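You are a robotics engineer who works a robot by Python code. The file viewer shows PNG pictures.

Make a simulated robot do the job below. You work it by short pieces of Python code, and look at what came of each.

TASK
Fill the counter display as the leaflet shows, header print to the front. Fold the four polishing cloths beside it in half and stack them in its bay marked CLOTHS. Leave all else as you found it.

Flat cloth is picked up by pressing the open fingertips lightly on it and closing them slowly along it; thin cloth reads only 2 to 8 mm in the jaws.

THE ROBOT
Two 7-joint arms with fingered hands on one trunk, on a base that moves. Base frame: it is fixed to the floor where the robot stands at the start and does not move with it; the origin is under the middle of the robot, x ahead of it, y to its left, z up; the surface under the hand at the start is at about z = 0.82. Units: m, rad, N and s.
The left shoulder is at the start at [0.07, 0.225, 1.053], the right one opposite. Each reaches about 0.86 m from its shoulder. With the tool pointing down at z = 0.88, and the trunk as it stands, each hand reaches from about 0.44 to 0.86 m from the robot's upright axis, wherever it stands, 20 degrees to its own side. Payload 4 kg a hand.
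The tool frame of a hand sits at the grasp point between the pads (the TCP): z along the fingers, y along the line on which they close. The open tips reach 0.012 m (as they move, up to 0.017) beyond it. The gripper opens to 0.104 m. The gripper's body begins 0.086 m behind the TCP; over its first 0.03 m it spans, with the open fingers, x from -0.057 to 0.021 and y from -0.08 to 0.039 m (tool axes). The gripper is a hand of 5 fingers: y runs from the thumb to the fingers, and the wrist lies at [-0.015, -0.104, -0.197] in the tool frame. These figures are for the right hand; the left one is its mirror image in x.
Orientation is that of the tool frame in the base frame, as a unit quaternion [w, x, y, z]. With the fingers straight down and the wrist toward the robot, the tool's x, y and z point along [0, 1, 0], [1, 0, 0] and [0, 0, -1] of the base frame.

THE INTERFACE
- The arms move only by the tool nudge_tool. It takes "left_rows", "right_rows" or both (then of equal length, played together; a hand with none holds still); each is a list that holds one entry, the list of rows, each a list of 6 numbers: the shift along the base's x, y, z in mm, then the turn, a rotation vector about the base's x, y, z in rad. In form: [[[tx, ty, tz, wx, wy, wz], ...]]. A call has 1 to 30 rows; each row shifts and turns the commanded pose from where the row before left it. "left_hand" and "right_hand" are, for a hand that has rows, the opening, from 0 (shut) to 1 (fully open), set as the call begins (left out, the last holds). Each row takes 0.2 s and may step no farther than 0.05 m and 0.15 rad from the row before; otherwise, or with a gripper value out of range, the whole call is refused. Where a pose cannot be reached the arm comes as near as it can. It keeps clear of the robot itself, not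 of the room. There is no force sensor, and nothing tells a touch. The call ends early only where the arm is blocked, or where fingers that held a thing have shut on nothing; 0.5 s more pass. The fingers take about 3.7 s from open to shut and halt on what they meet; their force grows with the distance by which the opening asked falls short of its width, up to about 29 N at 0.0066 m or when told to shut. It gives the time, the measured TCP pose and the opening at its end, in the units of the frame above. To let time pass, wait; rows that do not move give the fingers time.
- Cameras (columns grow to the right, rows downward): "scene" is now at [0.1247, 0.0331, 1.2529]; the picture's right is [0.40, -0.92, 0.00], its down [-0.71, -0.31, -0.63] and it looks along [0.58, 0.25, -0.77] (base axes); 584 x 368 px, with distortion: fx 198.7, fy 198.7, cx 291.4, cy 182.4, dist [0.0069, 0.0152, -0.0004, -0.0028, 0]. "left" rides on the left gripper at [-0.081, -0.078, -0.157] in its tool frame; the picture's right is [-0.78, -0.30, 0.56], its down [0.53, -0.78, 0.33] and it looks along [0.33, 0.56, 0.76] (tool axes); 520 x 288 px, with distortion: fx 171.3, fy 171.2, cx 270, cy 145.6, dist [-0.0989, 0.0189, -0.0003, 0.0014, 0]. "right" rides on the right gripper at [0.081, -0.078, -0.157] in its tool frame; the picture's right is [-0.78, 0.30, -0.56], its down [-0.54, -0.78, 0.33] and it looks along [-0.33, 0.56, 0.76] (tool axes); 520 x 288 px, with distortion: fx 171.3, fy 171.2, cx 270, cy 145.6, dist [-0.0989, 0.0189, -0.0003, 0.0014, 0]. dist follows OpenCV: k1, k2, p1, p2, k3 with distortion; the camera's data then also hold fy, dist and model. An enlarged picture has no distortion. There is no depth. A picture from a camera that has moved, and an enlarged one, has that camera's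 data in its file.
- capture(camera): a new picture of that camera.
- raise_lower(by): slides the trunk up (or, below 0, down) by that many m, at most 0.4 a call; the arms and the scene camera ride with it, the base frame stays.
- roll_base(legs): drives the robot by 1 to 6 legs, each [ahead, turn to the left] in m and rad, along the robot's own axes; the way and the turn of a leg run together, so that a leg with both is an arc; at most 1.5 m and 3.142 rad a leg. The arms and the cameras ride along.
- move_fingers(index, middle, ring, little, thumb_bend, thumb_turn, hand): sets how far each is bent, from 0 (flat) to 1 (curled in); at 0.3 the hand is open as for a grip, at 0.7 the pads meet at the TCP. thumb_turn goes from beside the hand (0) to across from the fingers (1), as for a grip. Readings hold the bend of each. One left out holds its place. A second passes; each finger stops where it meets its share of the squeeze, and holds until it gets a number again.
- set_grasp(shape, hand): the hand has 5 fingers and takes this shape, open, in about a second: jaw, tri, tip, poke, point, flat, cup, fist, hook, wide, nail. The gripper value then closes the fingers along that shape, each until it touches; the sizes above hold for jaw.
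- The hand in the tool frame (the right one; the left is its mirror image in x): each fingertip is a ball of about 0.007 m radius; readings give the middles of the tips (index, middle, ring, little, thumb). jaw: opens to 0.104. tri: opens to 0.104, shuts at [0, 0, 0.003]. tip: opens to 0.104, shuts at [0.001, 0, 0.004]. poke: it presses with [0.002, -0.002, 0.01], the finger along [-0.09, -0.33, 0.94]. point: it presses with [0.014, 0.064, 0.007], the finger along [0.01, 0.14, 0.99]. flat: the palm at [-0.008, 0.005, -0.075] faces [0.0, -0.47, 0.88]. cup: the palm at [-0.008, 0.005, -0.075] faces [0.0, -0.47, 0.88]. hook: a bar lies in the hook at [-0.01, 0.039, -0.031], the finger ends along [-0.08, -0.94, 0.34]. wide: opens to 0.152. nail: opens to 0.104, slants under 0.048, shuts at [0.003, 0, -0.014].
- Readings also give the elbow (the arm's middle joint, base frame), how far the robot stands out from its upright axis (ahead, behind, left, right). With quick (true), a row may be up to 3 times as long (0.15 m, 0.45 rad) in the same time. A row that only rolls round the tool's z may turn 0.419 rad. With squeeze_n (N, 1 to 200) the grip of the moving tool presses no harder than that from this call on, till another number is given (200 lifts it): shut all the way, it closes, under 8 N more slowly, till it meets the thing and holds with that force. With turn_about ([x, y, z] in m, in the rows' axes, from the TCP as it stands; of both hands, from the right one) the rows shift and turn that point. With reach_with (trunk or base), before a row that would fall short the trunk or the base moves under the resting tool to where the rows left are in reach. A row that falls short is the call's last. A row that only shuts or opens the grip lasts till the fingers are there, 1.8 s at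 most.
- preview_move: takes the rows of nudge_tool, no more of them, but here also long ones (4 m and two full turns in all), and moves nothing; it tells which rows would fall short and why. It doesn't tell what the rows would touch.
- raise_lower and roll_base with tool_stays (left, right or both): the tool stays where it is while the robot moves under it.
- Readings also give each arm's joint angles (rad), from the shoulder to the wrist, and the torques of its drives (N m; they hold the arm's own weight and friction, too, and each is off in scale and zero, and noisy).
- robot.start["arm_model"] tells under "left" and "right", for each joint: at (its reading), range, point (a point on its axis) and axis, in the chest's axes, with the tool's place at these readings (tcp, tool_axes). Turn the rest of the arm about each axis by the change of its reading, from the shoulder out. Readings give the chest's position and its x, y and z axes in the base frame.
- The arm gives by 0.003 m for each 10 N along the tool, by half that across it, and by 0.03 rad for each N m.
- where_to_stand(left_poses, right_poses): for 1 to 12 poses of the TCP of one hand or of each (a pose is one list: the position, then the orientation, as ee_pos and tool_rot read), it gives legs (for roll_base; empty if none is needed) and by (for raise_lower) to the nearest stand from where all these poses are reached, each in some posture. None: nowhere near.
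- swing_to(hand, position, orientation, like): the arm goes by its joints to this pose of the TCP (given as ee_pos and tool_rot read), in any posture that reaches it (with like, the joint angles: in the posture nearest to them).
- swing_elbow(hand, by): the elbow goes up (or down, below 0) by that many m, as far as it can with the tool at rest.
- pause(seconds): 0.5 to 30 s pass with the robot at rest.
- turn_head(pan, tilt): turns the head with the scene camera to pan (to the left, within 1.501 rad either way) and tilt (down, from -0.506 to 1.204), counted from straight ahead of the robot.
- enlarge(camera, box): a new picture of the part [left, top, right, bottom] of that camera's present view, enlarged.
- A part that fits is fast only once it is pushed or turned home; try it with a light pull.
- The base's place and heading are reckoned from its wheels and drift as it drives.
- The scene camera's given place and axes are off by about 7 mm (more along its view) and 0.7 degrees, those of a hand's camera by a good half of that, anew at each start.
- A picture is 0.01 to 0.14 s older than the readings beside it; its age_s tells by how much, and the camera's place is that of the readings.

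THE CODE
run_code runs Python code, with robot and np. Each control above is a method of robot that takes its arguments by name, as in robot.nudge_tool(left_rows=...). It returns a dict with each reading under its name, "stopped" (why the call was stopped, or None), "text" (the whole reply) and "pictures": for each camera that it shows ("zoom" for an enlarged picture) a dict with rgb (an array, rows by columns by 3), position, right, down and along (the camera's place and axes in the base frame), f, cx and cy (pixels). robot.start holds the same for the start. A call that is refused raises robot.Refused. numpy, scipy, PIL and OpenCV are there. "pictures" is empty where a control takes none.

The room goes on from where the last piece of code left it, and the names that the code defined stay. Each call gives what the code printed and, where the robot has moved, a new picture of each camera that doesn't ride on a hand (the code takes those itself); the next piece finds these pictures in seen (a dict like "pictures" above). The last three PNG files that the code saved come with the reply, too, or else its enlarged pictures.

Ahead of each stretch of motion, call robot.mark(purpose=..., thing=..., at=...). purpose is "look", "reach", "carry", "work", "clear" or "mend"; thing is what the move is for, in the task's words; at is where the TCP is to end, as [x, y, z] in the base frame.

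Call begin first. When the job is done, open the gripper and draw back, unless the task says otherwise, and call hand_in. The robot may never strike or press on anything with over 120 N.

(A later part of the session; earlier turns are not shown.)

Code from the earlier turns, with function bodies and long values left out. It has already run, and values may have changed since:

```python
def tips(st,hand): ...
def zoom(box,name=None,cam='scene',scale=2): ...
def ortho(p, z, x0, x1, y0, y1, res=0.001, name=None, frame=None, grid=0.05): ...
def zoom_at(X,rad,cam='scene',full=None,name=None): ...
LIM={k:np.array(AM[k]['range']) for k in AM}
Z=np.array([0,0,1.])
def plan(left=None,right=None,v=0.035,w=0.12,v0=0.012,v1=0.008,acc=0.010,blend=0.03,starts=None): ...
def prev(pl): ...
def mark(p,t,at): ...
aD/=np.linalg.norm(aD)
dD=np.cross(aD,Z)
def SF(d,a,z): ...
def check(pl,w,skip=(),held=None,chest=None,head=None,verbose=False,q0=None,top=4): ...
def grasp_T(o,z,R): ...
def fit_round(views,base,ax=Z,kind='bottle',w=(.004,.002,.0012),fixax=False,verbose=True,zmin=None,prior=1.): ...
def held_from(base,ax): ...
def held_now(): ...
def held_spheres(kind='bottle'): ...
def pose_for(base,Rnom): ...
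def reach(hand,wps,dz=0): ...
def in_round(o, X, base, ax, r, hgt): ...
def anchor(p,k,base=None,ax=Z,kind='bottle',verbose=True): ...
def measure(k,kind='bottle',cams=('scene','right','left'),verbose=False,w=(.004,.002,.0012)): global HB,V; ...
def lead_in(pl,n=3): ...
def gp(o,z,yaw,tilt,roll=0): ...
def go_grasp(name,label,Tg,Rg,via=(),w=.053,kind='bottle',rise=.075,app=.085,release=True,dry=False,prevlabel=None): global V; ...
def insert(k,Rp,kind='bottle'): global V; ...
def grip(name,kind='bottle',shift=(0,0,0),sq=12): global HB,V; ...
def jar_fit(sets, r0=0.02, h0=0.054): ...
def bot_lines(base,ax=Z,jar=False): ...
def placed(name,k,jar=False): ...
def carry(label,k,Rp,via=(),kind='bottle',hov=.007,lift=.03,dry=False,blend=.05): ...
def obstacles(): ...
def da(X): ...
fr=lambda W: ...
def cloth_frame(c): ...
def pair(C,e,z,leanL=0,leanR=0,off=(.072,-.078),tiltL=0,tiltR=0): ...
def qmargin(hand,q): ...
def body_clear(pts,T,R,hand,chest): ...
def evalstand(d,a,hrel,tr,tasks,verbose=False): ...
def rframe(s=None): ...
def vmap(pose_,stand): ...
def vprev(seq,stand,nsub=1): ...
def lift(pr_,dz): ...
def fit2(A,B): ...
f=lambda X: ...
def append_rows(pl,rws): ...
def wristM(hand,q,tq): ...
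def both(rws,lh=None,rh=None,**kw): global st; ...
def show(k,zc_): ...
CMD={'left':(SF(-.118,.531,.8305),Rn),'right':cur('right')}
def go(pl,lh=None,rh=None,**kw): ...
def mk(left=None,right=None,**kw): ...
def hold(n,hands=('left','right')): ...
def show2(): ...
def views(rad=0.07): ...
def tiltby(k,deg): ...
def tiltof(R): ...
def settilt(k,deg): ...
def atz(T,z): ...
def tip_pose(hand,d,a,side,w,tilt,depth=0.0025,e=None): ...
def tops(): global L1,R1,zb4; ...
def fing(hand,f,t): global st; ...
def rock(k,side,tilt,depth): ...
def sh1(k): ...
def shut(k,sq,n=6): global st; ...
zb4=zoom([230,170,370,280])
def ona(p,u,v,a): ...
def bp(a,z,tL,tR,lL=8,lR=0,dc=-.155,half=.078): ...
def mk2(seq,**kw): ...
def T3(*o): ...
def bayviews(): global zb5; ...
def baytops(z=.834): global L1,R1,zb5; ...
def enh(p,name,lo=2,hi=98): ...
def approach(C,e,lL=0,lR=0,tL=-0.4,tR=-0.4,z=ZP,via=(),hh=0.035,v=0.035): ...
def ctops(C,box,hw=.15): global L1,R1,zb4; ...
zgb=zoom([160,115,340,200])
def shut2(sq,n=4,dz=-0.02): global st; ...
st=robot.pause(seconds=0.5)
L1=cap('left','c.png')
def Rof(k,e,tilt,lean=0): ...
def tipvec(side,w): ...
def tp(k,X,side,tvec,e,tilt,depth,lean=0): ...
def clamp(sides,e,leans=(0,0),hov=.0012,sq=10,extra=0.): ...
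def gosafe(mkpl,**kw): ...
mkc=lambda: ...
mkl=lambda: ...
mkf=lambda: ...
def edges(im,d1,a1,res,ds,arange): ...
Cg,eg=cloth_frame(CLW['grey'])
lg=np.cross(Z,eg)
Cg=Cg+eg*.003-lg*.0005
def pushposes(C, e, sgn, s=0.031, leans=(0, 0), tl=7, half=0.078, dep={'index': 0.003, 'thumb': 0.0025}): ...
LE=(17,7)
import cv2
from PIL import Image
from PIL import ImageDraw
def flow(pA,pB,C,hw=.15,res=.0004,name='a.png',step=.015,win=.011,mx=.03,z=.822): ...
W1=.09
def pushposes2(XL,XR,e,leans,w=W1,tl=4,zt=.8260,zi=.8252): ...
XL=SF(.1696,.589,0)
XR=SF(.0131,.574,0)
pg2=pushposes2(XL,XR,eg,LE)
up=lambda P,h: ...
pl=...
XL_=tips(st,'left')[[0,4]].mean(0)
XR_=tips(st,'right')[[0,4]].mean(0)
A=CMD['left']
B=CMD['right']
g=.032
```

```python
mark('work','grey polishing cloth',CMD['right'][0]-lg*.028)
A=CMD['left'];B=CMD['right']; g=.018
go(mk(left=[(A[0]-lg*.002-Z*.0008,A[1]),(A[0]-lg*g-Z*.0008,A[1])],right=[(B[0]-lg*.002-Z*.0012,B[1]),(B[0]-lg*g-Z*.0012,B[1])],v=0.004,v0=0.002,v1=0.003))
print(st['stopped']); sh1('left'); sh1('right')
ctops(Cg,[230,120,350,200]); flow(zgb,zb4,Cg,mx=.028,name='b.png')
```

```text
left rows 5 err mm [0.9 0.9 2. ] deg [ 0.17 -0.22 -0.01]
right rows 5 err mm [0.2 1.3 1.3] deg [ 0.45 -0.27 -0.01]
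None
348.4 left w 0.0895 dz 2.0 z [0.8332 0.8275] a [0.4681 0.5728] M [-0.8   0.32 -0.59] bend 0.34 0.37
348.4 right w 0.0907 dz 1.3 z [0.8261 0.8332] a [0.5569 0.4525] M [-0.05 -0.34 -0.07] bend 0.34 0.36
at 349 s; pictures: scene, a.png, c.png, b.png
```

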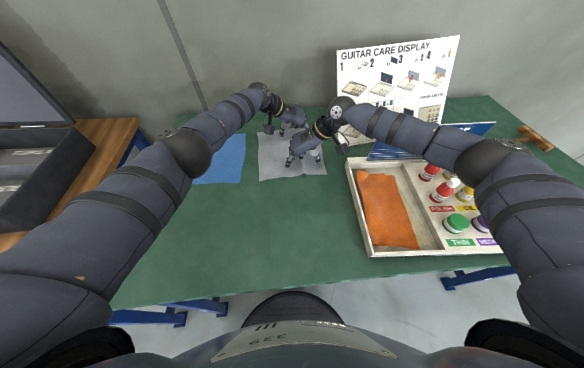

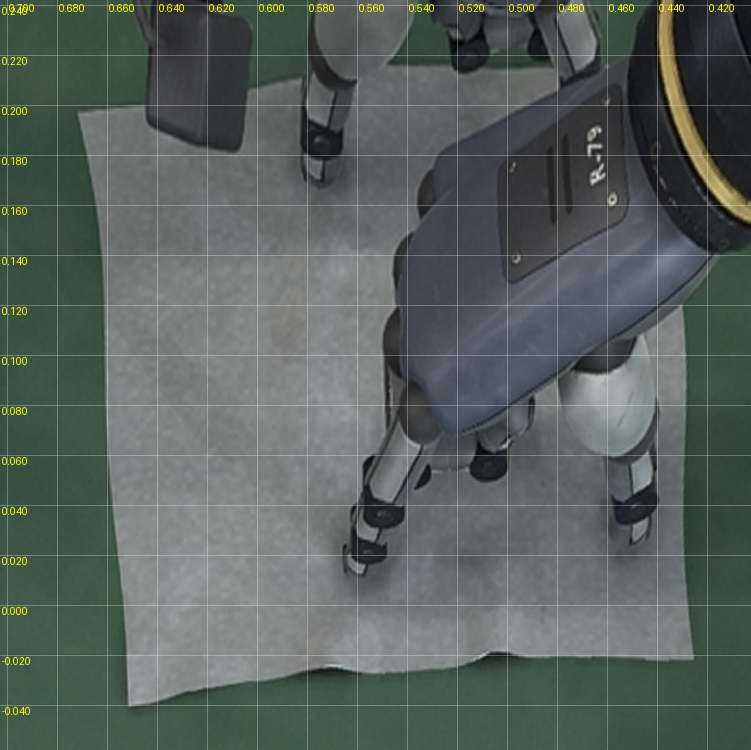

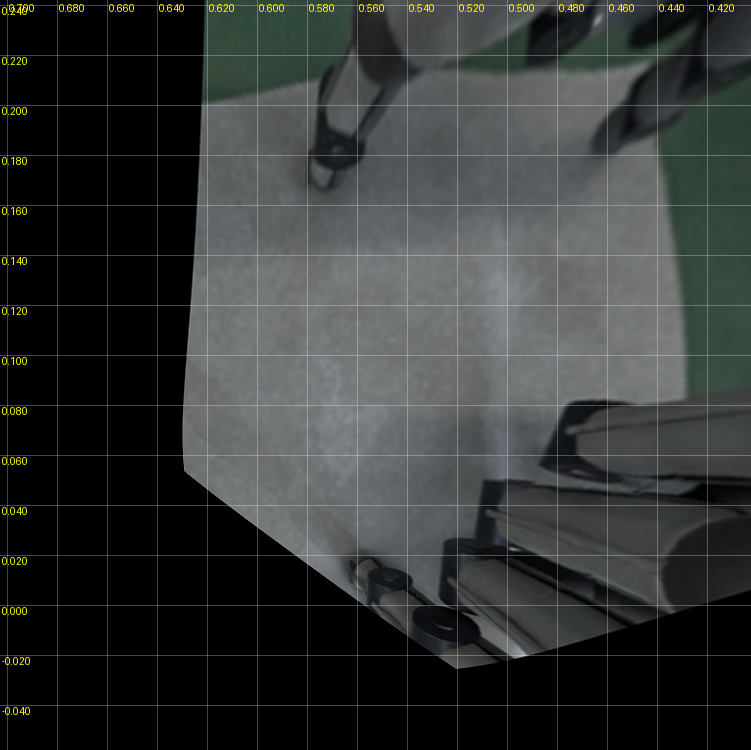

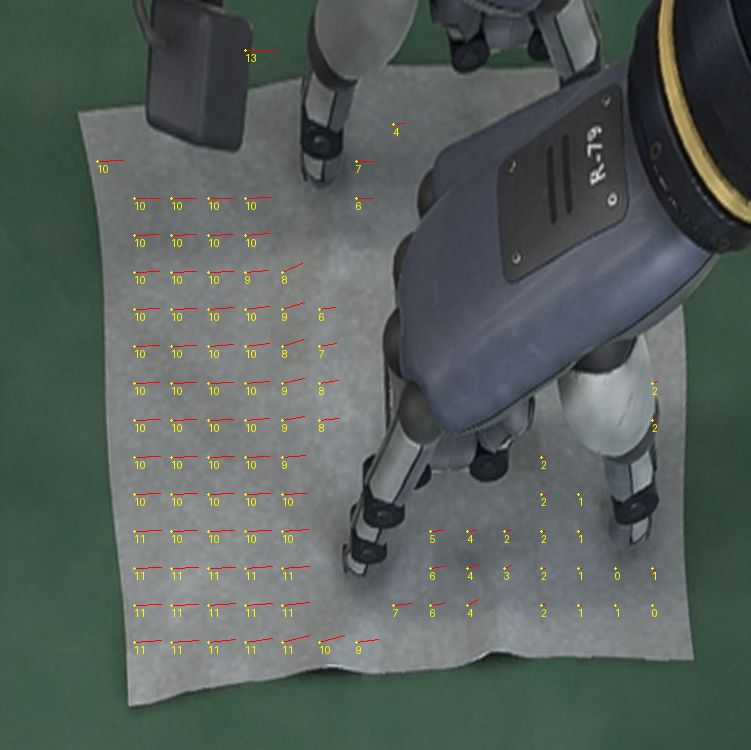

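```python
W2=.08
def levelposes(XL,XR,e,leans,w,tl=-.5,zc=.8257):
    out=[]
    for k,X,ln in zip(('left','right'),(XL,XR),leans):
        R=Rof(k,e,tl,ln); out.append((atz(X,zc)-R@np.array([0,0,.0035]),R))
    return tuple(out)
pg3=levelposes(SF(.170,.553,0),SF(.015,.5415,0),eg,LE,W2)
pl=mk(left=[up(CMD['left'],.011),up(pg3[0],.011),pg3[0]],right=[up(CMD['right'],.011),up(pg3[1],.011),pg3[1]],v=.008,v0=.004,v1=.0025,blend=.003)
print(np.round(pl['left']['rows'],2)); check(pl,(.09,W2),skip=('table',))
mark('mend','grey polishing cloth',pg3[1][0])
go(pl,lh=W2/.104,rh=W2/.104)
print(st['stopped']); sh1('left'); sh1('right')
ctops(Cg,[230,120,350,200]); zpre=zb4
```

```text
[[ 0.    0.    6.67  0.    0.    0.  ]
 [ 0.8   3.88  4.05  0.01 -0.    0.  ]
 [ 1.37  6.63 -0.48  0.01 -0.    0.  ]
 [ 1.37  6.67 -0.48  0.01 -0.    0.  ]
 [ 1.37  6.63 -0.48  0.01 -0.    0.  ]
 [ 1.37  6.67 -0.48  0.01 -0.    0.  ]
 [ 0.63  3.08 -5.28  0.01 -0.    0.  ]
 [ 0.    0.   -5.95  0.    0.    0.  ]]
left n 8 ik err 0.0002 q end [ 1.29  0.1  -1.4   0.59  1.79 -0.88 -1.29] elbow [0.77 0.84 1.08]
right n 8 ik err 0.0001 q end [ 1.22  0.39 -1.43  1.3   1.69 -0.98 -0.97] elbow [0.55 0.31 1.06]
[(0.028, 'r', 'header', 0, 'arm/held2'), (0.069, 'l', 'leafback', 0, 28), (0.084, 'r', 'rail', 0, 48), (0.089, 'r', 'wallL', 0, 48)]
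arm-arm [0.028 7.   ]
left rows 8 err mm [-0.1 -0.2  2.3] deg [-0.2  -0.07 -0.16]
right rows 8 err mm [0.2 0.  1.7] deg [ 0.21 -0.14 -0.11]
None
350.9 left w 0.0823 dz 2.3 z [0.8269 0.8285] a [0.5068 0.6007] M [-0.55  0.5  -0.54] bend 0.39 0.39
350.9 right w 0.0816 dz 1.7 z [0.8269 0.8283] a [0.5889 0.4951] M [-0.51 -0.51  0.06] bend 0.39 0.39
at 351 s; pictures: scene, a.png, b.png, c.png
```

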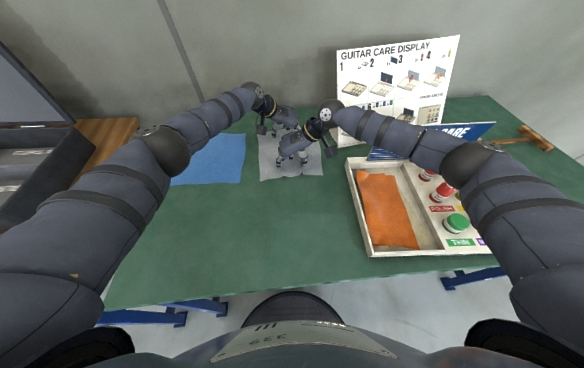

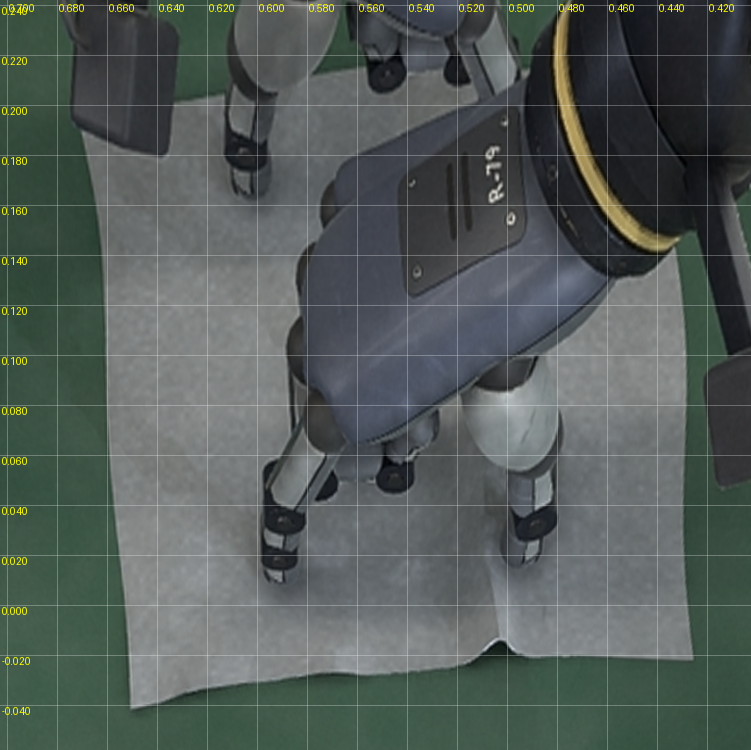

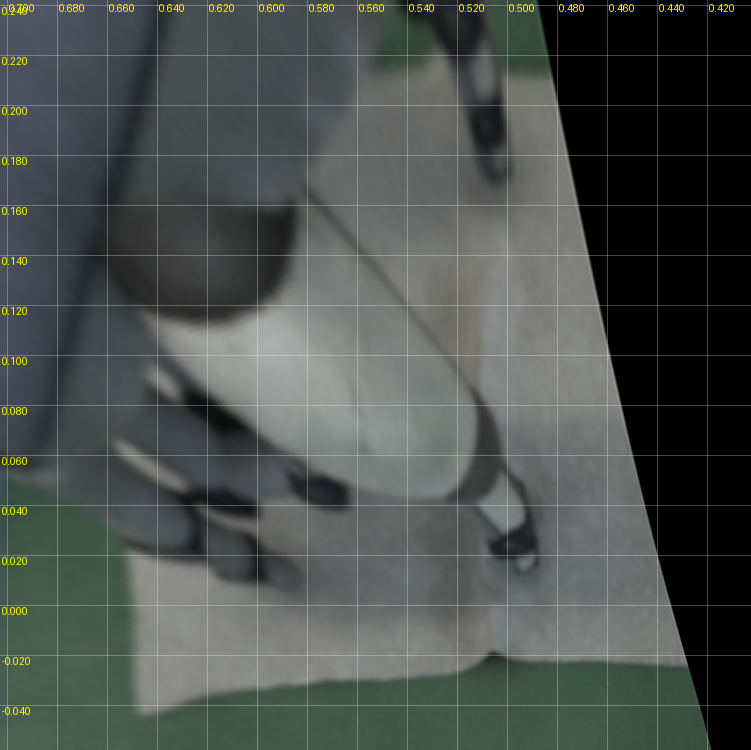

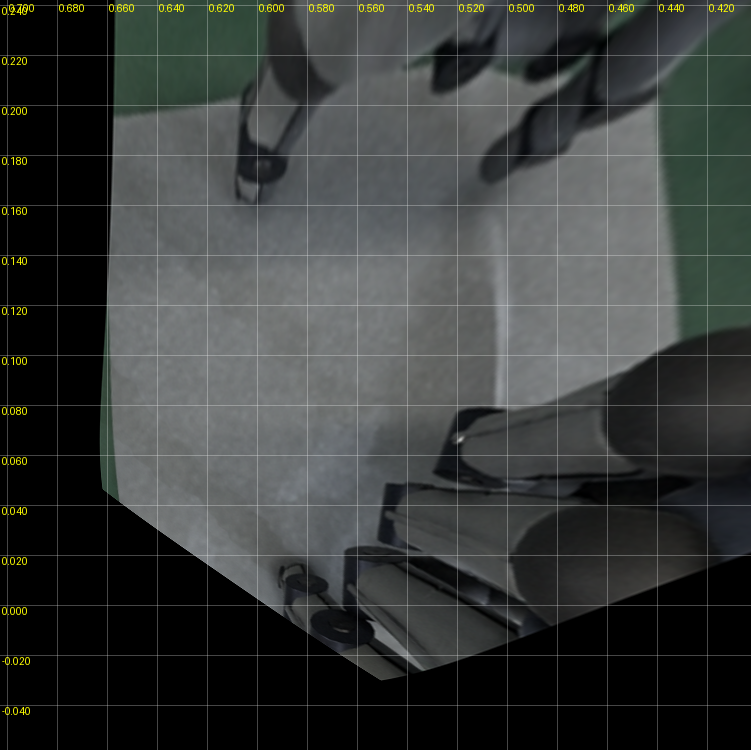

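```python
mark('work','grey polishing cloth',CMD['right'][0])
def risepl(hL,hR,n):
    pl={}
    for k,h in(('left',hL),('right',hR)):
        T,R=CMD[k]; rows=np.zeros((n,6)); rows[:,2]=h*1000/n
        pl[k]=dict(rows=rows,T=T+np.outer(np.arange(n+1)/n,Z*h),R=np.repeat(R[None],n+1,0))
    return pl
go(risepl(.0012,.0006,7),lh=.044/.104,rh=.044/.104,squeeze_n=25)
print(st['stopped']); sh1('left'); sh1('right')
ctops(Cg,[230,120,350,200])
```

```text
STOPPED stopped in row 2 (left hand): the held thing left the tool; the commanded pose is now the measured one
left rows 7 err mm [0.3 0.1 1.6] deg [ 0.06  0.01 -0.24]
right rows 7 err mm [ 0.2 -0.1  1.2] deg [ 0.1  -0.13 -0.12]
stopped in row 2 (left hand): the held thing left the tool; the commanded pose is now the measured one
352.8 left w 0.0552 dz 0.0 z [0.8276 0.8292] a [0.5157 0.5875] M [-0.45  0.49 -0.56] bend 0.47 0.5
352.8 right w 0.0182 dz 0.0 z [0.8278 0.8297] a [0.5534 0.5297] M [-0.55 -0.46 -0.01] bend 0.67 0.64
at 353 s; pictures: scene, a.png, b.png, c.png
```

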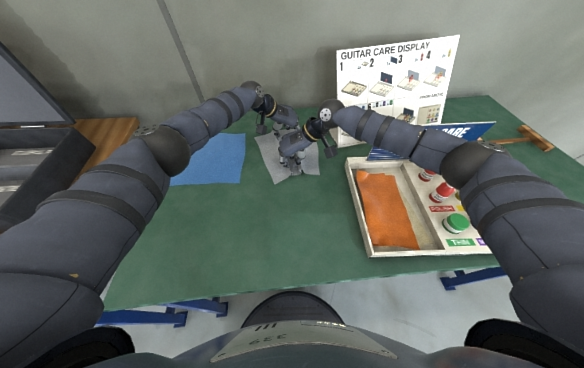

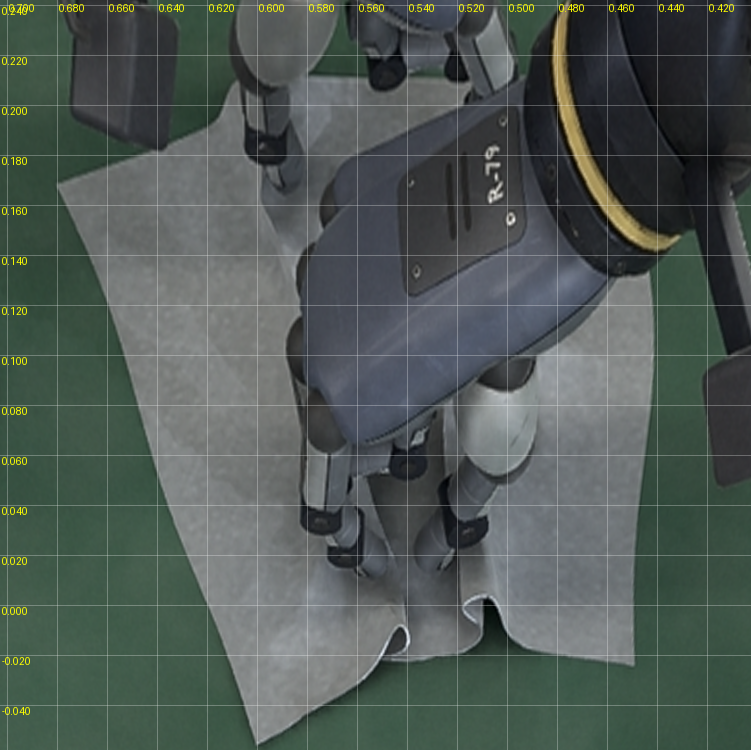

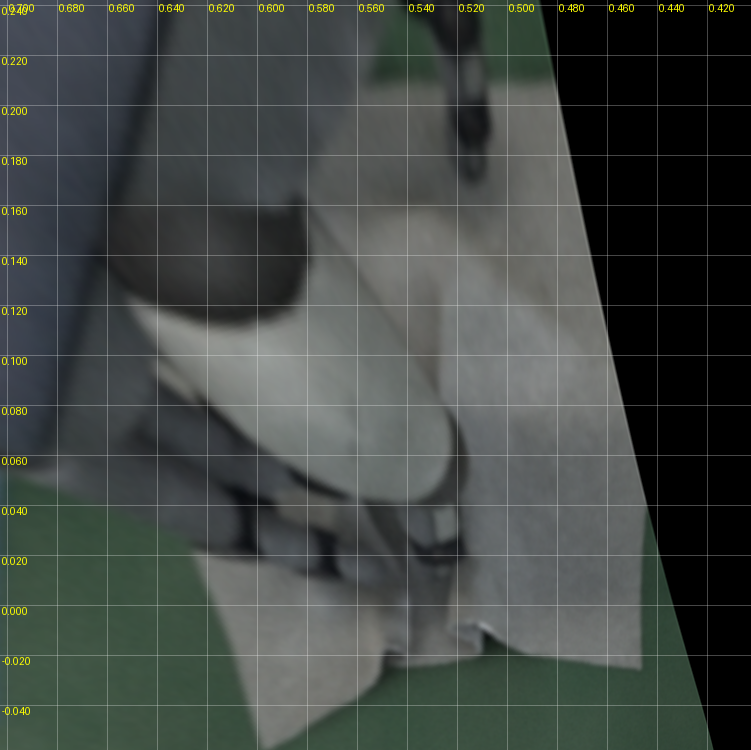

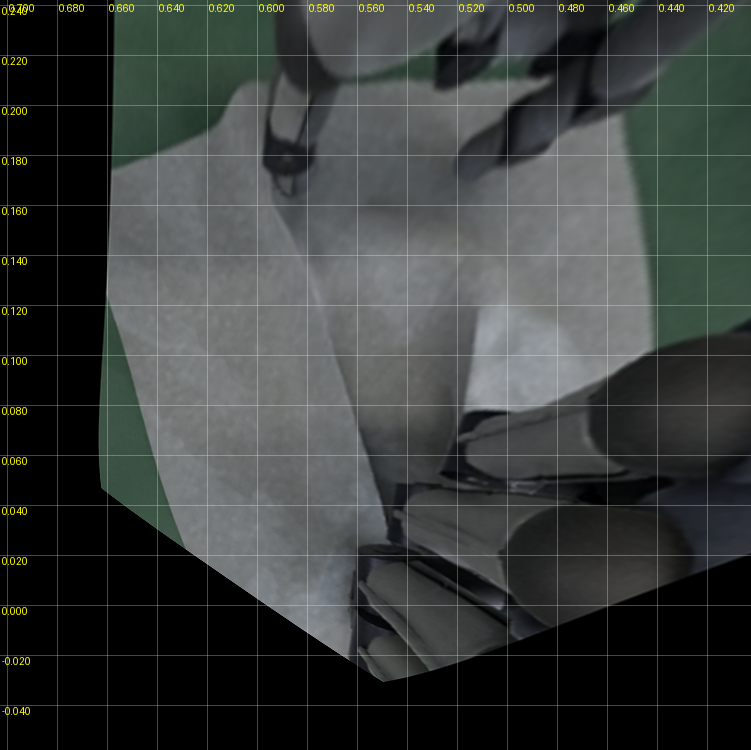

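```python
XL_=tips(st,'left')[[0,4]].mean(0); XR_=tips(st,'right')[[0,4]].mean(0)
zoom_at(XR_,.07,'scene',name='a.png'); zoom_at(XR_,.07,'right',name='b.png'); zoom_at((XL_+XR_)/2,.12,'left',name='c.png')
print(st['left_fingertips'],st['right_fingertips']); print(st['text'][:1500])
```

```text
[[0.001, 0.0377, 0.0043], [0.0078, -0.0033, -0.047], [0.0247, -0.0065, -0.054], [0.0371, -0.0077, -0.0612], [0.0002, -0.0344, 0.0031]] [[0.0006, 0.012, 0.0031], [-0.0087, -0.0037, -0.0551], [-0.0251, -0.0063, -0.0618], [-0.036, -0.0065, -0.0677], [-0.0007, -0.0119, 0.0015]]
time_s: 352.8
left_ee_pos: [1.006, 0.5111, 0.8318]
left_tool_rot: [0.014, 0.981, -0.125, 0.147]
left_grip_width: 0.0552
left_shape: tip
left_bend: [0.47, 0.93, 0.95, 0.96, 0.5, 1.0]
left_fingertips: [[0.001, 0.0377, 0.0043], [0.0078, -0.0033, -0.047], [0.0247, -0.0065, -0.054], [0.0371, -0.0077, -0.0612], [0.0002, -0.0344, 0.0031]]
left_joint angles: [1.309, 0.106, -1.447, 0.588, 1.841, -0.871, -1.297]
left_joint torques: [14.95, 0.55, 3.58, 1.85, 0.28, 0.82, 0.15]
left_elbow: [0.773, 0.837, 1.081]
right_ee_pos: [0.8562, 0.5504, 0.831]
right_tool_rot: [0.061, 0.126, 0.99, -0.011]
right_grip_width: 0.0182
right_shape: tip
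right_bend: [0.67, 0.98, 1.0, 1.0, 0.64, 1.0]
right_fingertips: [[0.0006, 0.012, 0.0031], [-0.0087, -0.0037, -0.0551], [-0.0251, -0.0063, -0.0618], [-0.036, -0.0065, -0.0677], [-0.0007, -0.0119, 0.0015]]
right_joint angles: [1.218, 0.389, -1.422, 1.306, 1.684, -0.984, -0.963]
right_joint torques: [14.5, 0.2, 5.21, 3.15, 0.05, 0.61, -0.28]
right_elbow: [0.547, 0.31, 1.059]
left joints allow a turn about the tool's z of: [0.175, -0.349]
right joints allow a turn about the tool's z of: [3.142, -1.571]
trunk travel left (down, up): [-0.659, 0.281]
robot x, y, heading: [0.3236, 0.7514, -0.357]
stands out: [0.77, 0.27, 0.31, 0.4]
chest position: [0.3232, 0.7497, 1.1639]
chest axes: [[0.9354, -0.3537, 0.0005], [0.3537, 0.9354, 0.0], [-0.0005, 0.0002, 1.0]]
head pan, tilt: [0.0, 0.949]
stopped in row 2 (left hand): the held thing left the tool; the commanded pose is
at 353 s; pictures: a.png, b.png, c.png
```

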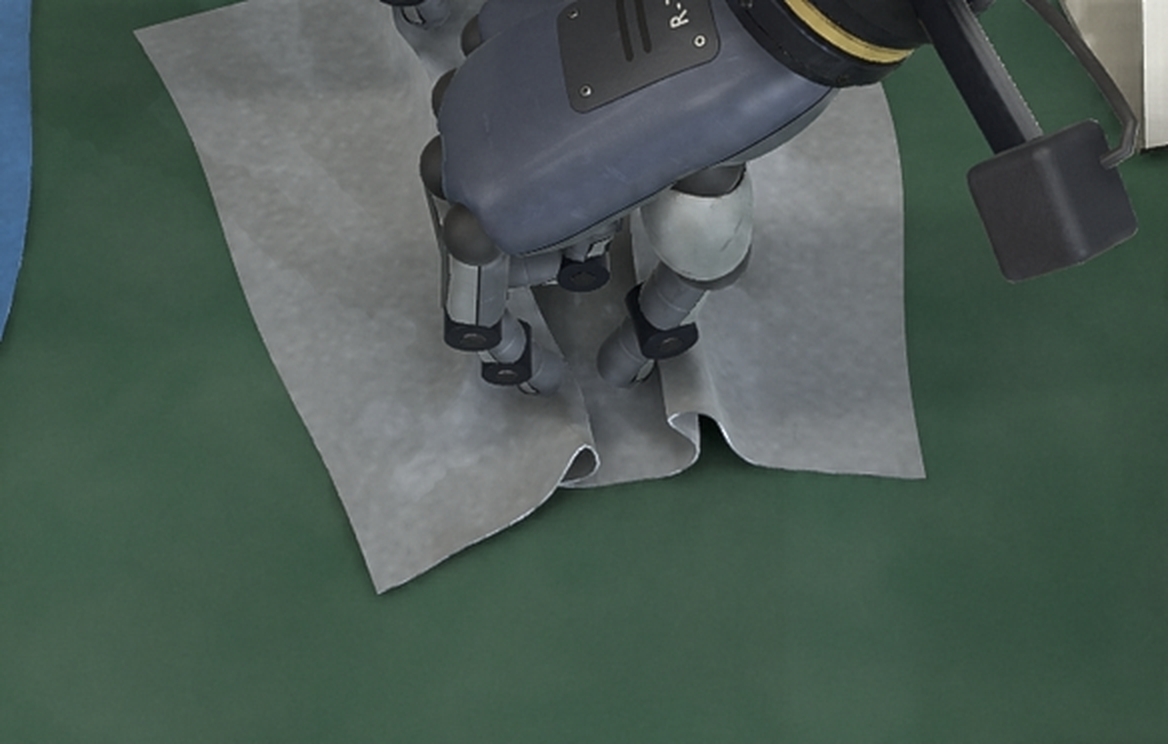

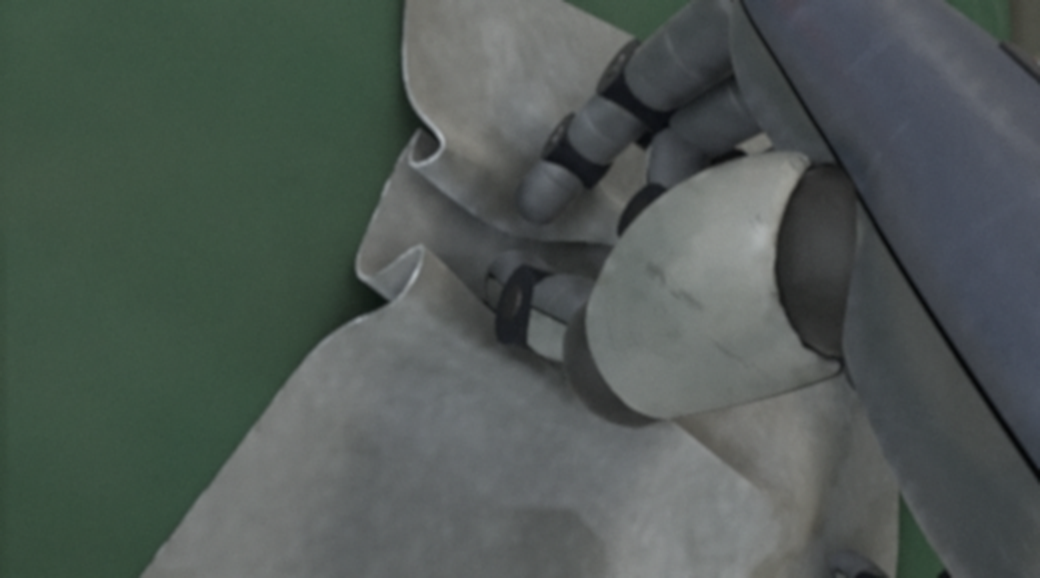

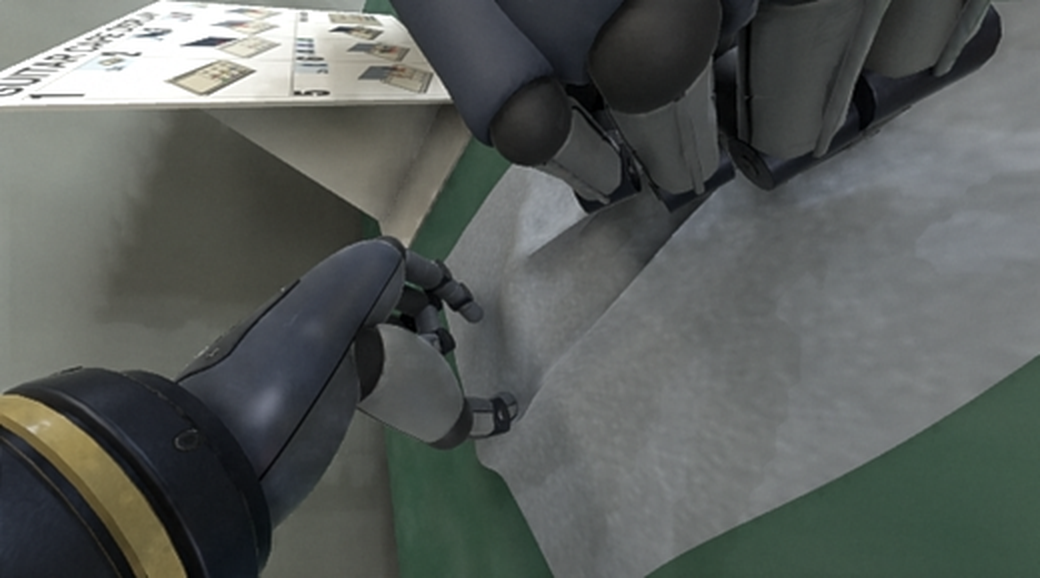

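```python
def padposes(XL,XR,e,leans,tls=(4,4),w=W1,zt=.8255,zi=.8245):
    RL=Rof('left',e,tls[0],leans[0]); RR=Rof('right',e,-tls[1],leans[1])
    return (atz(XL,zt)-RL@tipvec('thumb',w),RL),(atz(XR,zi)-RR@tipvec('index',w),RR)
pa=padposes(SF(.161,.641,0),SF(.005,.598,0),eg,LE,(8,13))
pb=padposes(SF(.174,.668,0),SF(.015,.672,0),eg,LE,(8,13))
pl=mk(left=[up(CMD['left'],.018),up(pa[0],.014),pa[0]],right=[up(CMD['right'],.028),up(pa[1],.016),pa[1]],v=.0075,v0=.006,v1=.003,blend=.004)
print(len(pl['left']['rows']))
q=check(pl,{'left':(.055,W1),'right':(.018,W1)},skip=('table',))
pl2=plan(left=[pb[0]],right=[pb[1]],starts={'left':pa[0],'right':pa[1]},v=.012,v0=.005,v1=.005)
check(pl2,W1,skip=('table',),q0=q); print(np.round(pl2['right']['rows'],1))
```

```text
11
left n 11 ik err 0.0001 q end [ 1.24  0.27 -1.33  0.72  1.95 -0.88 -1.45] elbow [0.78 0.89 1.06]
right n 11 ik err 0.0001 q end [ 1.33  0.3  -1.54  1.33  1.54 -1.08 -0.73] elbow [0.57 0.33 1.09]
[(0.038, 'r', 'header', 0, 'arm/held2'), (0.098, 'r', 'red2', 0, 'arm/held6'), (0.109, 'l', 'leafback', 3, 28), (0.122, 'r', 'rail', 0, 72)]
arm-arm [0.025 3.   ]
left n 7 ik err 0.0001 q end [ 1.25  0.25 -1.3   0.6   1.99 -0.94 -1.56] elbow [0.78 0.89 1.07]
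right n 7 ik err 0.0001 q end [ 1.34  0.08 -1.54  1.12  1.53 -1.08 -0.72] elbow [0.61 0.39 1.09]
[(0.076, 'r', 'header', 0, 'arm/held3'), (0.128, 'r', 'rail', 0, 48), (0.13, 'r', 'wallL', 0, 48), (0.131, 'r', 'red2', 0, 'arm/held6')]
arm-arm [0.012 7.   ]
[[ 4.   8.   0.   0.   0.   0. ]
 [ 5.1 10.2  0.   0.   0.   0. ]
 [ 5.1 10.1  0.   0.   0.   0. ]
 [ 5.1 10.2  0.   0.   0.   0. ]
 [ 5.1 10.1  0.   0.   0.   0. ]
 [ 5.1 10.2  0.   0.   0.   0. ]
 [ 4.   8.   0.   0.   0.   0. ]]
at 353 s; pictures: none, as the robot has not moved
```

```python
print(LIM['left'])
def cat(*pls):
    out={}
    for k in pls[0]:
        out[k]=dict(rows=np.concatenate([p[k]['rows'] for p in pls]),T=np.concatenate([pls[0][k]['T']]+[p[k]['T'][1:] for p in pls[1:]]),R=np.concatenate([pls[0][k]['R']]+[p[k]['R'][1:] for p in pls[1:]]))
    return out
def mkf(start,seq,**kw): return plan(left=[s[0] for s in seq],right=[s[1] for s in seq],starts={'left':start[0],'right':start[1]},**kw)
pa=padposes(SF(.162,.642,0),SF(-.003,.595,0),eg,(17,6),(6,13))
pb=padposes(SF(.176,.670,0),SF(.006,.669,0),eg,(17,6),(6,13))
pl=mk(left=[up(CMD['left'],.018),up(pa[0],.014),pa[0]],right=[up(CMD['right'],.028),up(pa[1],.016),pa[1]],v=.007,v0=.006,v1=.003,blend=.004)
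pl2=mkf(pa,[pb],v=.012,v0=.005,v1=.005)
P_=cat(pl,pl2); print(len(pl['left']['rows']))
check(P_,{'left':(.055,W1),'right':(.018,W1)},skip=('table',)); prev(P_)
```

```text
[[-1.1519  2.9671]
 [-0.4014  2.5656]
 [-2.5656  2.5656]
 [ 0.0349  2.5133]
 [-2.8623  2.8623]
 [-2.0071  2.0071]
 [-3.002   3.002 ]]
12
left n 19 ik err 0.0002 q end [ 1.26  0.24 -1.32  0.58  1.97 -0.94 -1.53] elbow [0.78 0.88 1.07]
right n 19 ik err 0.0001 q end [ 1.34  0.1  -1.54  1.15  1.54 -1.09 -0.7 ] elbow [0.6  0.39 1.09]
[(0.038, 'r', 'header', 0, 'arm/held2'), (0.098, 'r', 'red2', 0, 'arm/held6'), (0.108, 'l', 'leafback', 4, 28), (0.122, 'r', 'rail', 0, 72)]
arm-arm [ 0.013 19.   ]
every row is in reach
left fingertips at the last pose, as now bent (base frame): [[1.028, 0.539, 0.832], [1.032, 0.579, 0.88], [1.047, 0.58, 0.892], [1.056, 0.579, 0.902], [1.045, 0.599, 0.827]]
right fingertips at the last pose, as now bent (base frame): [[0.878, 0.636, 0.832], [0.881, 0.632, 0.892], [0.896, 0.628, 0.901], [0.907, 0.626, 0.908], [0.872, 0.614, 0.839]]
at 353 s; pictures: scene
```

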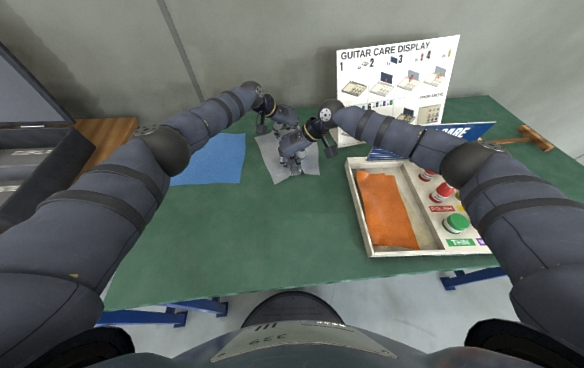

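```python
pa=padposes(SF(.162,.642,0),SF(-.003,.595,0),eg,(17,11),(6,13))
pb=padposes(SF(.176,.670,0),SF(.006,.669,0),eg,(17,11),(6,13))
pl=mk(left=[up(CMD['left'],.018),up(pa[0],.014),pa[0]],right=[up(CMD['right'],.028),up(pa[1],.016),pa[1]],v=.0065,v0=.006,v1=.003,blend=.004)
pl2=mkf(pa,[pb],v=.012,v0=.005,v1=.005)
P_=cat(pl,pl2); print(len(pl['left']['rows']))
check(P_,{'left':(.055,W1),'right':(.018,W1)},skip=('table',))
mark('mend','grey polishing cloth',pb[1][0])
go(pl,lh=W1/.104,rh=W1/.104,squeeze_n=10); print(st['stopped']); sh1('left'); sh1('right')
if not st['stopped']:
    go(pl2); print(st['stopped']); sh1('left'); sh1('right')
ctops(Cg+aD*.015,[225,120,345,200])
```

```text
13
left n 20 ik err 0.0002 q end [ 1.26  0.24 -1.32  0.58  1.97 -0.94 -1.53] elbow [0.78 0.88 1.07]
right n 20 ik err 0.0001 q end [ 1.34  0.14 -1.56  1.26  1.43 -1.02 -0.61] elbow [0.6  0.38 1.09]
[(0.038, 'r', 'header', 0, 'arm/held2'), (0.098, 'r', 'red2', 0, 'arm/held6'), (0.107, 'l', 'leafback', 4, 28), (0.122, 'r', 'rail', 0, 72)]
arm-arm [ 0.014 20.   ]
left rows 13 err mm [-0.4  0.2  1.6] deg [ 0.17 -0.13  0.15]
right rows 13 err mm [-0.   0.6  1.3] deg [ 0.52 -0.27 -0.13]
None
356.4 left w 0.089 dz 1.6 z [0.8366 0.8276] a [0.5383 0.643 ] M [-0.38  0.49 -0.55] bend 0.35 0.36
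356.4 right w 0.0902 dz 1.3 z [0.827  0.8498] a [0.5949 0.4927] M [-0.42 -0.52 -0.1 ] bend 0.35 0.36
left rows 7 err mm [-1.2 -1.5  1.5] deg [ 0.17 -0.13  0.15]
right rows 7 err mm [ 0.2 -1.1  1. ] deg [ 0.42 -0.27 -0.25]
None
358.3 left w 0.0917 dz 1.5 z [0.8365 0.8271] a [0.5645 0.6702] M [-0.28  0.58 -0.53] bend 0.35 0.33
358.3 right w 0.0914 dz 1.0 z [0.8267 0.8496] a [0.6712 0.5652] M [-0.83 -0.44  0.  ] bend 0.33 0.36
at 358 s; pictures: scene, a.png, b.png, c.png
```

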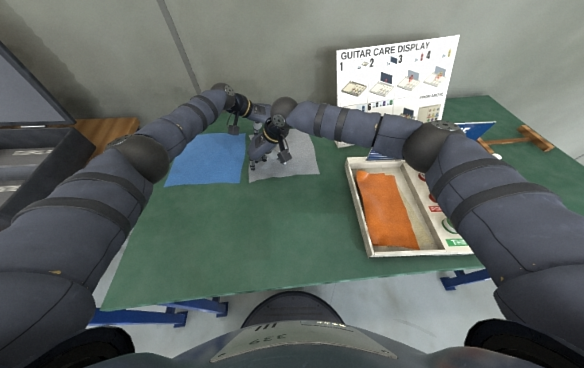

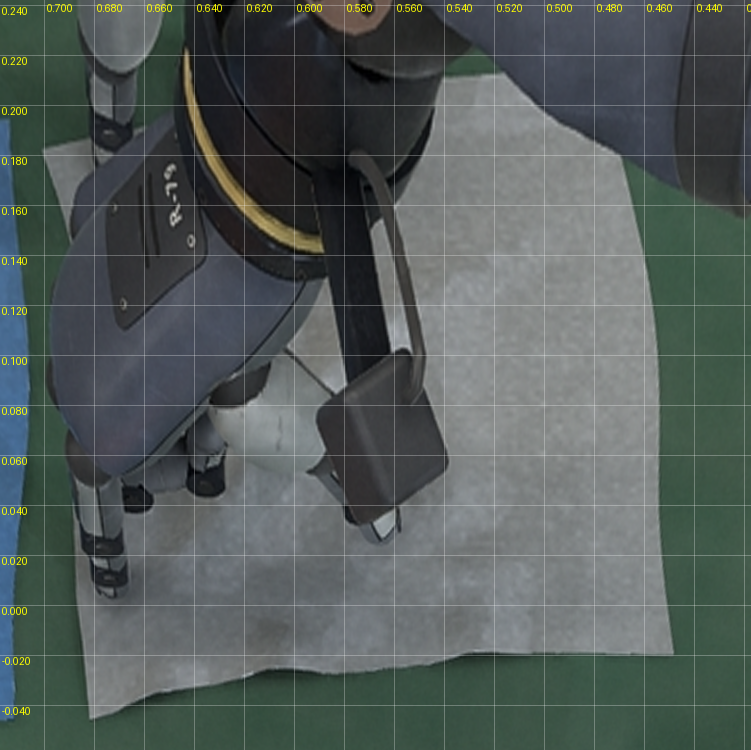

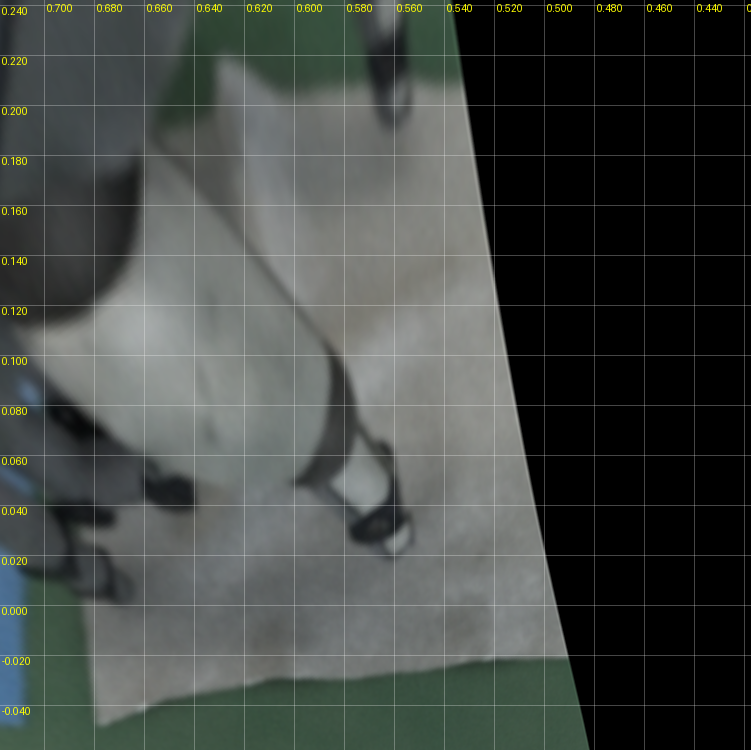

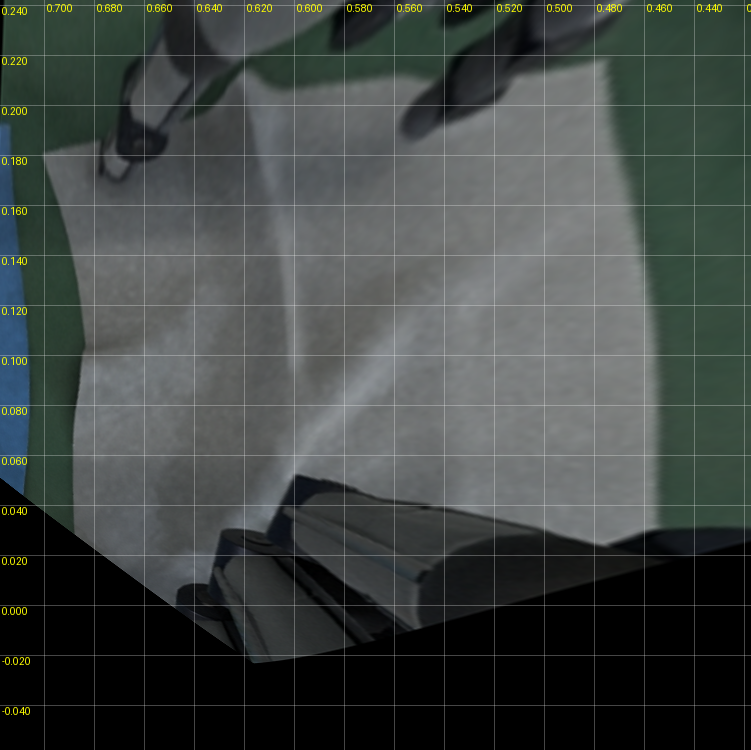

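```python
A=CMD['left']
go(mk(left=[(A[0]+dD*.009+aD*.011-Z*.0005,A[1])],v=.008,v0=.008,v1=.008)); sh1('left')
ctops(Cg+aD*.015,[225,120,345,200])
```

```text
left rows 2 err mm [-0.7 -1.5  2.9] deg [ 0.25 -0.13  0.39]
359.2 left w 0.0869 dz 2.9 z [0.8373 0.8275] a [0.5756 0.6799] M [ 0.1   0.83 -0.72] bend 0.35 0.37
at 359 s; pictures: scene, a.png, b.png, c.png
```

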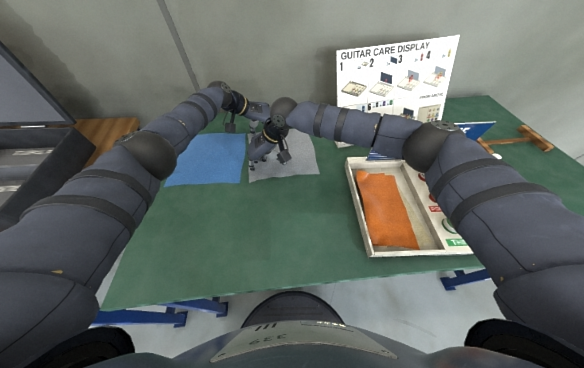

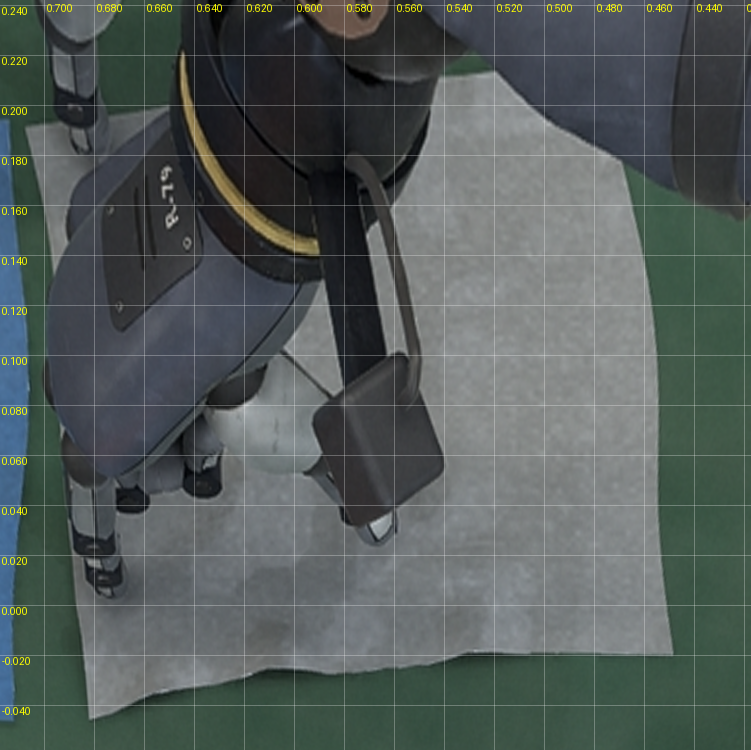

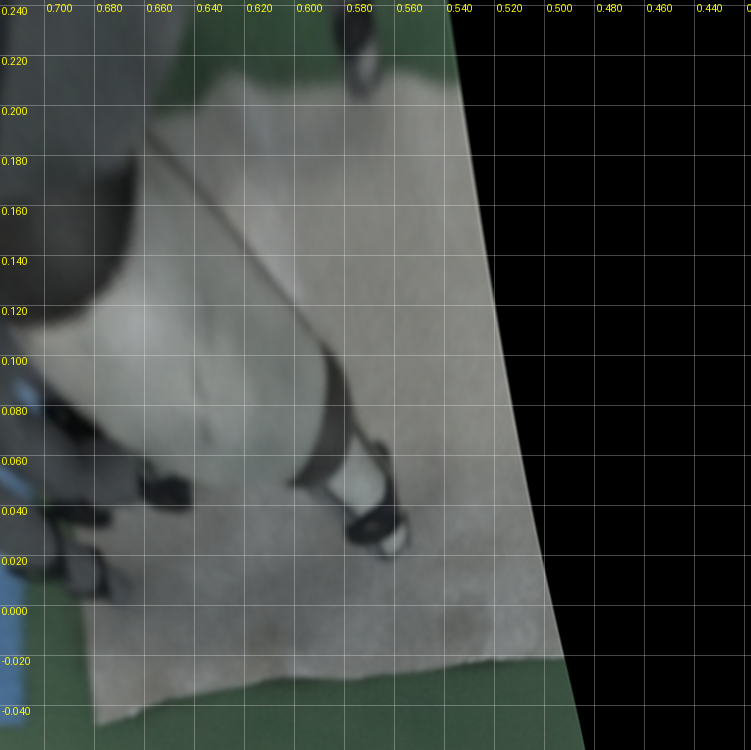

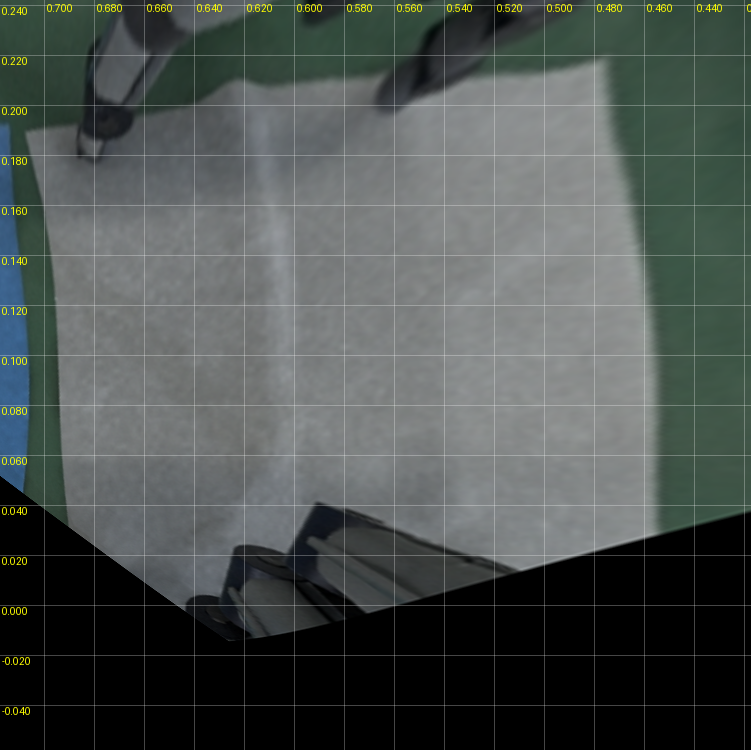

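```python
mark('reach','grey polishing cloth',SF(.012,.549,.831))
st=robot.move_fingers(thumb_bend=0.67,hand='right'); print(st['stopped'],st['time_s'],st['right_bend'],st['right_fingertips'],st.get('right_shape'),st['right_grip_width']); sh1('right'); sh1('left')
```

```text
None 360.5 [0.34, 0.93, 0.95, 0.96, 0.67, 0.99] [[0.0003, 0.0547, 0.0041], [-0.0088, -0.0033, -0.0468], [-0.026, -0.0078, -0.0557], [-0.0375, -0.0077, -0.062], [0.0046, -0.0152, 0.0039]] fingers 0.0538
360.5 right w 0.0538 dz 1.2 z [0.8258 0.8399] a [0.6722 0.6036] M [-0.16 -0.27 -0.16] bend 0.34 0.67
360.5 left w 0.0902 dz 2.7 z [0.8371 0.8281] a [0.5757 0.6802] M [-0.07  0.79 -0.61] bend 0.35 0.35
at 360 s; pictures: scene
```

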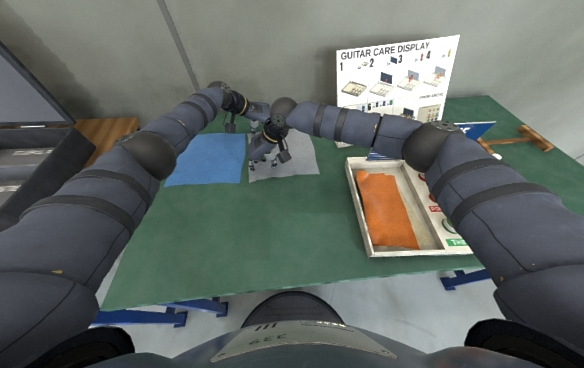

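```python
RR_=Rof('right',eg,-3,8); tI=np.array([0.0003,.053,.004])
pr_=(atz(SF(.012,.604,0),.8250)-RR_@tI,RR_)
pl_L=padposes(SF(.168,.613,0),SF(0,.6,0),eg,(17,7),(4,4))[0]
pl=mk(left=[up(CMD['left'],.014),up(pl_L,.014),pl_L],right=[up(CMD['right'],.012),up(pr_,.013),pr_],v=.014,v0=.006,v1=.003,blend=.004)
check(pl,W1,skip=('table',))
go(pl); print(st['stopped']); sh1('left'); sh1('right'); print(st['right_fingertips'])
Cg2=SF(.09,.578,.822); ctops(Cg2,[225,120,345,200]); zpre=zb4
```

```text
left n 8 ik err 0.0002 q end [ 1.27  0.14 -1.34  0.59  1.86 -0.89 -1.4 ] elbow [0.77 0.85 1.07]
right n 8 ik err 0.0001 q end [ 1.23  0.35 -1.43  1.3   1.62 -1.   -0.9 ] elbow [0.55 0.32 1.06]
[(0.052, 'r', 'header', 8, 'arm/held2'), (0.104, 'r', 'red2', 8, 'arm/held6'), (0.111, 'l', 'leafback', 7, 28), (0.131, 'l', 'leaflet', 7, 20)]
arm-arm [0.026 0.   ]
left rows 8 err mm [-1.1 -1.3  1.4] deg [ 0.03 -0.2   0.2 ]
right rows 8 err mm [-0.  -0.   0.7] deg [ 0.16 -0.15  0.05]
None
362.7 left w 0.09 dz 1.4 z [0.833  0.8271] a [0.5075 0.6132] M [-0.36  0.46 -0.39] bend 0.35 0.35
362.7 right w 0.049 dz 0.7 z [0.8258 0.8294] a [0.6026 0.5395] M [-0.42 -0.57  0.  ] bend 0.35 0.67
[[0.001, 0.0516, 0.004], [-0.0088, -0.0033, -0.0468], [-0.026, -0.0078, -0.0557], [-0.0375, -0.0077, -0.062], [0.0045, -0.0115, 0.003]]
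at 363 s; pictures: scene, a.png, b.png, c.png
```

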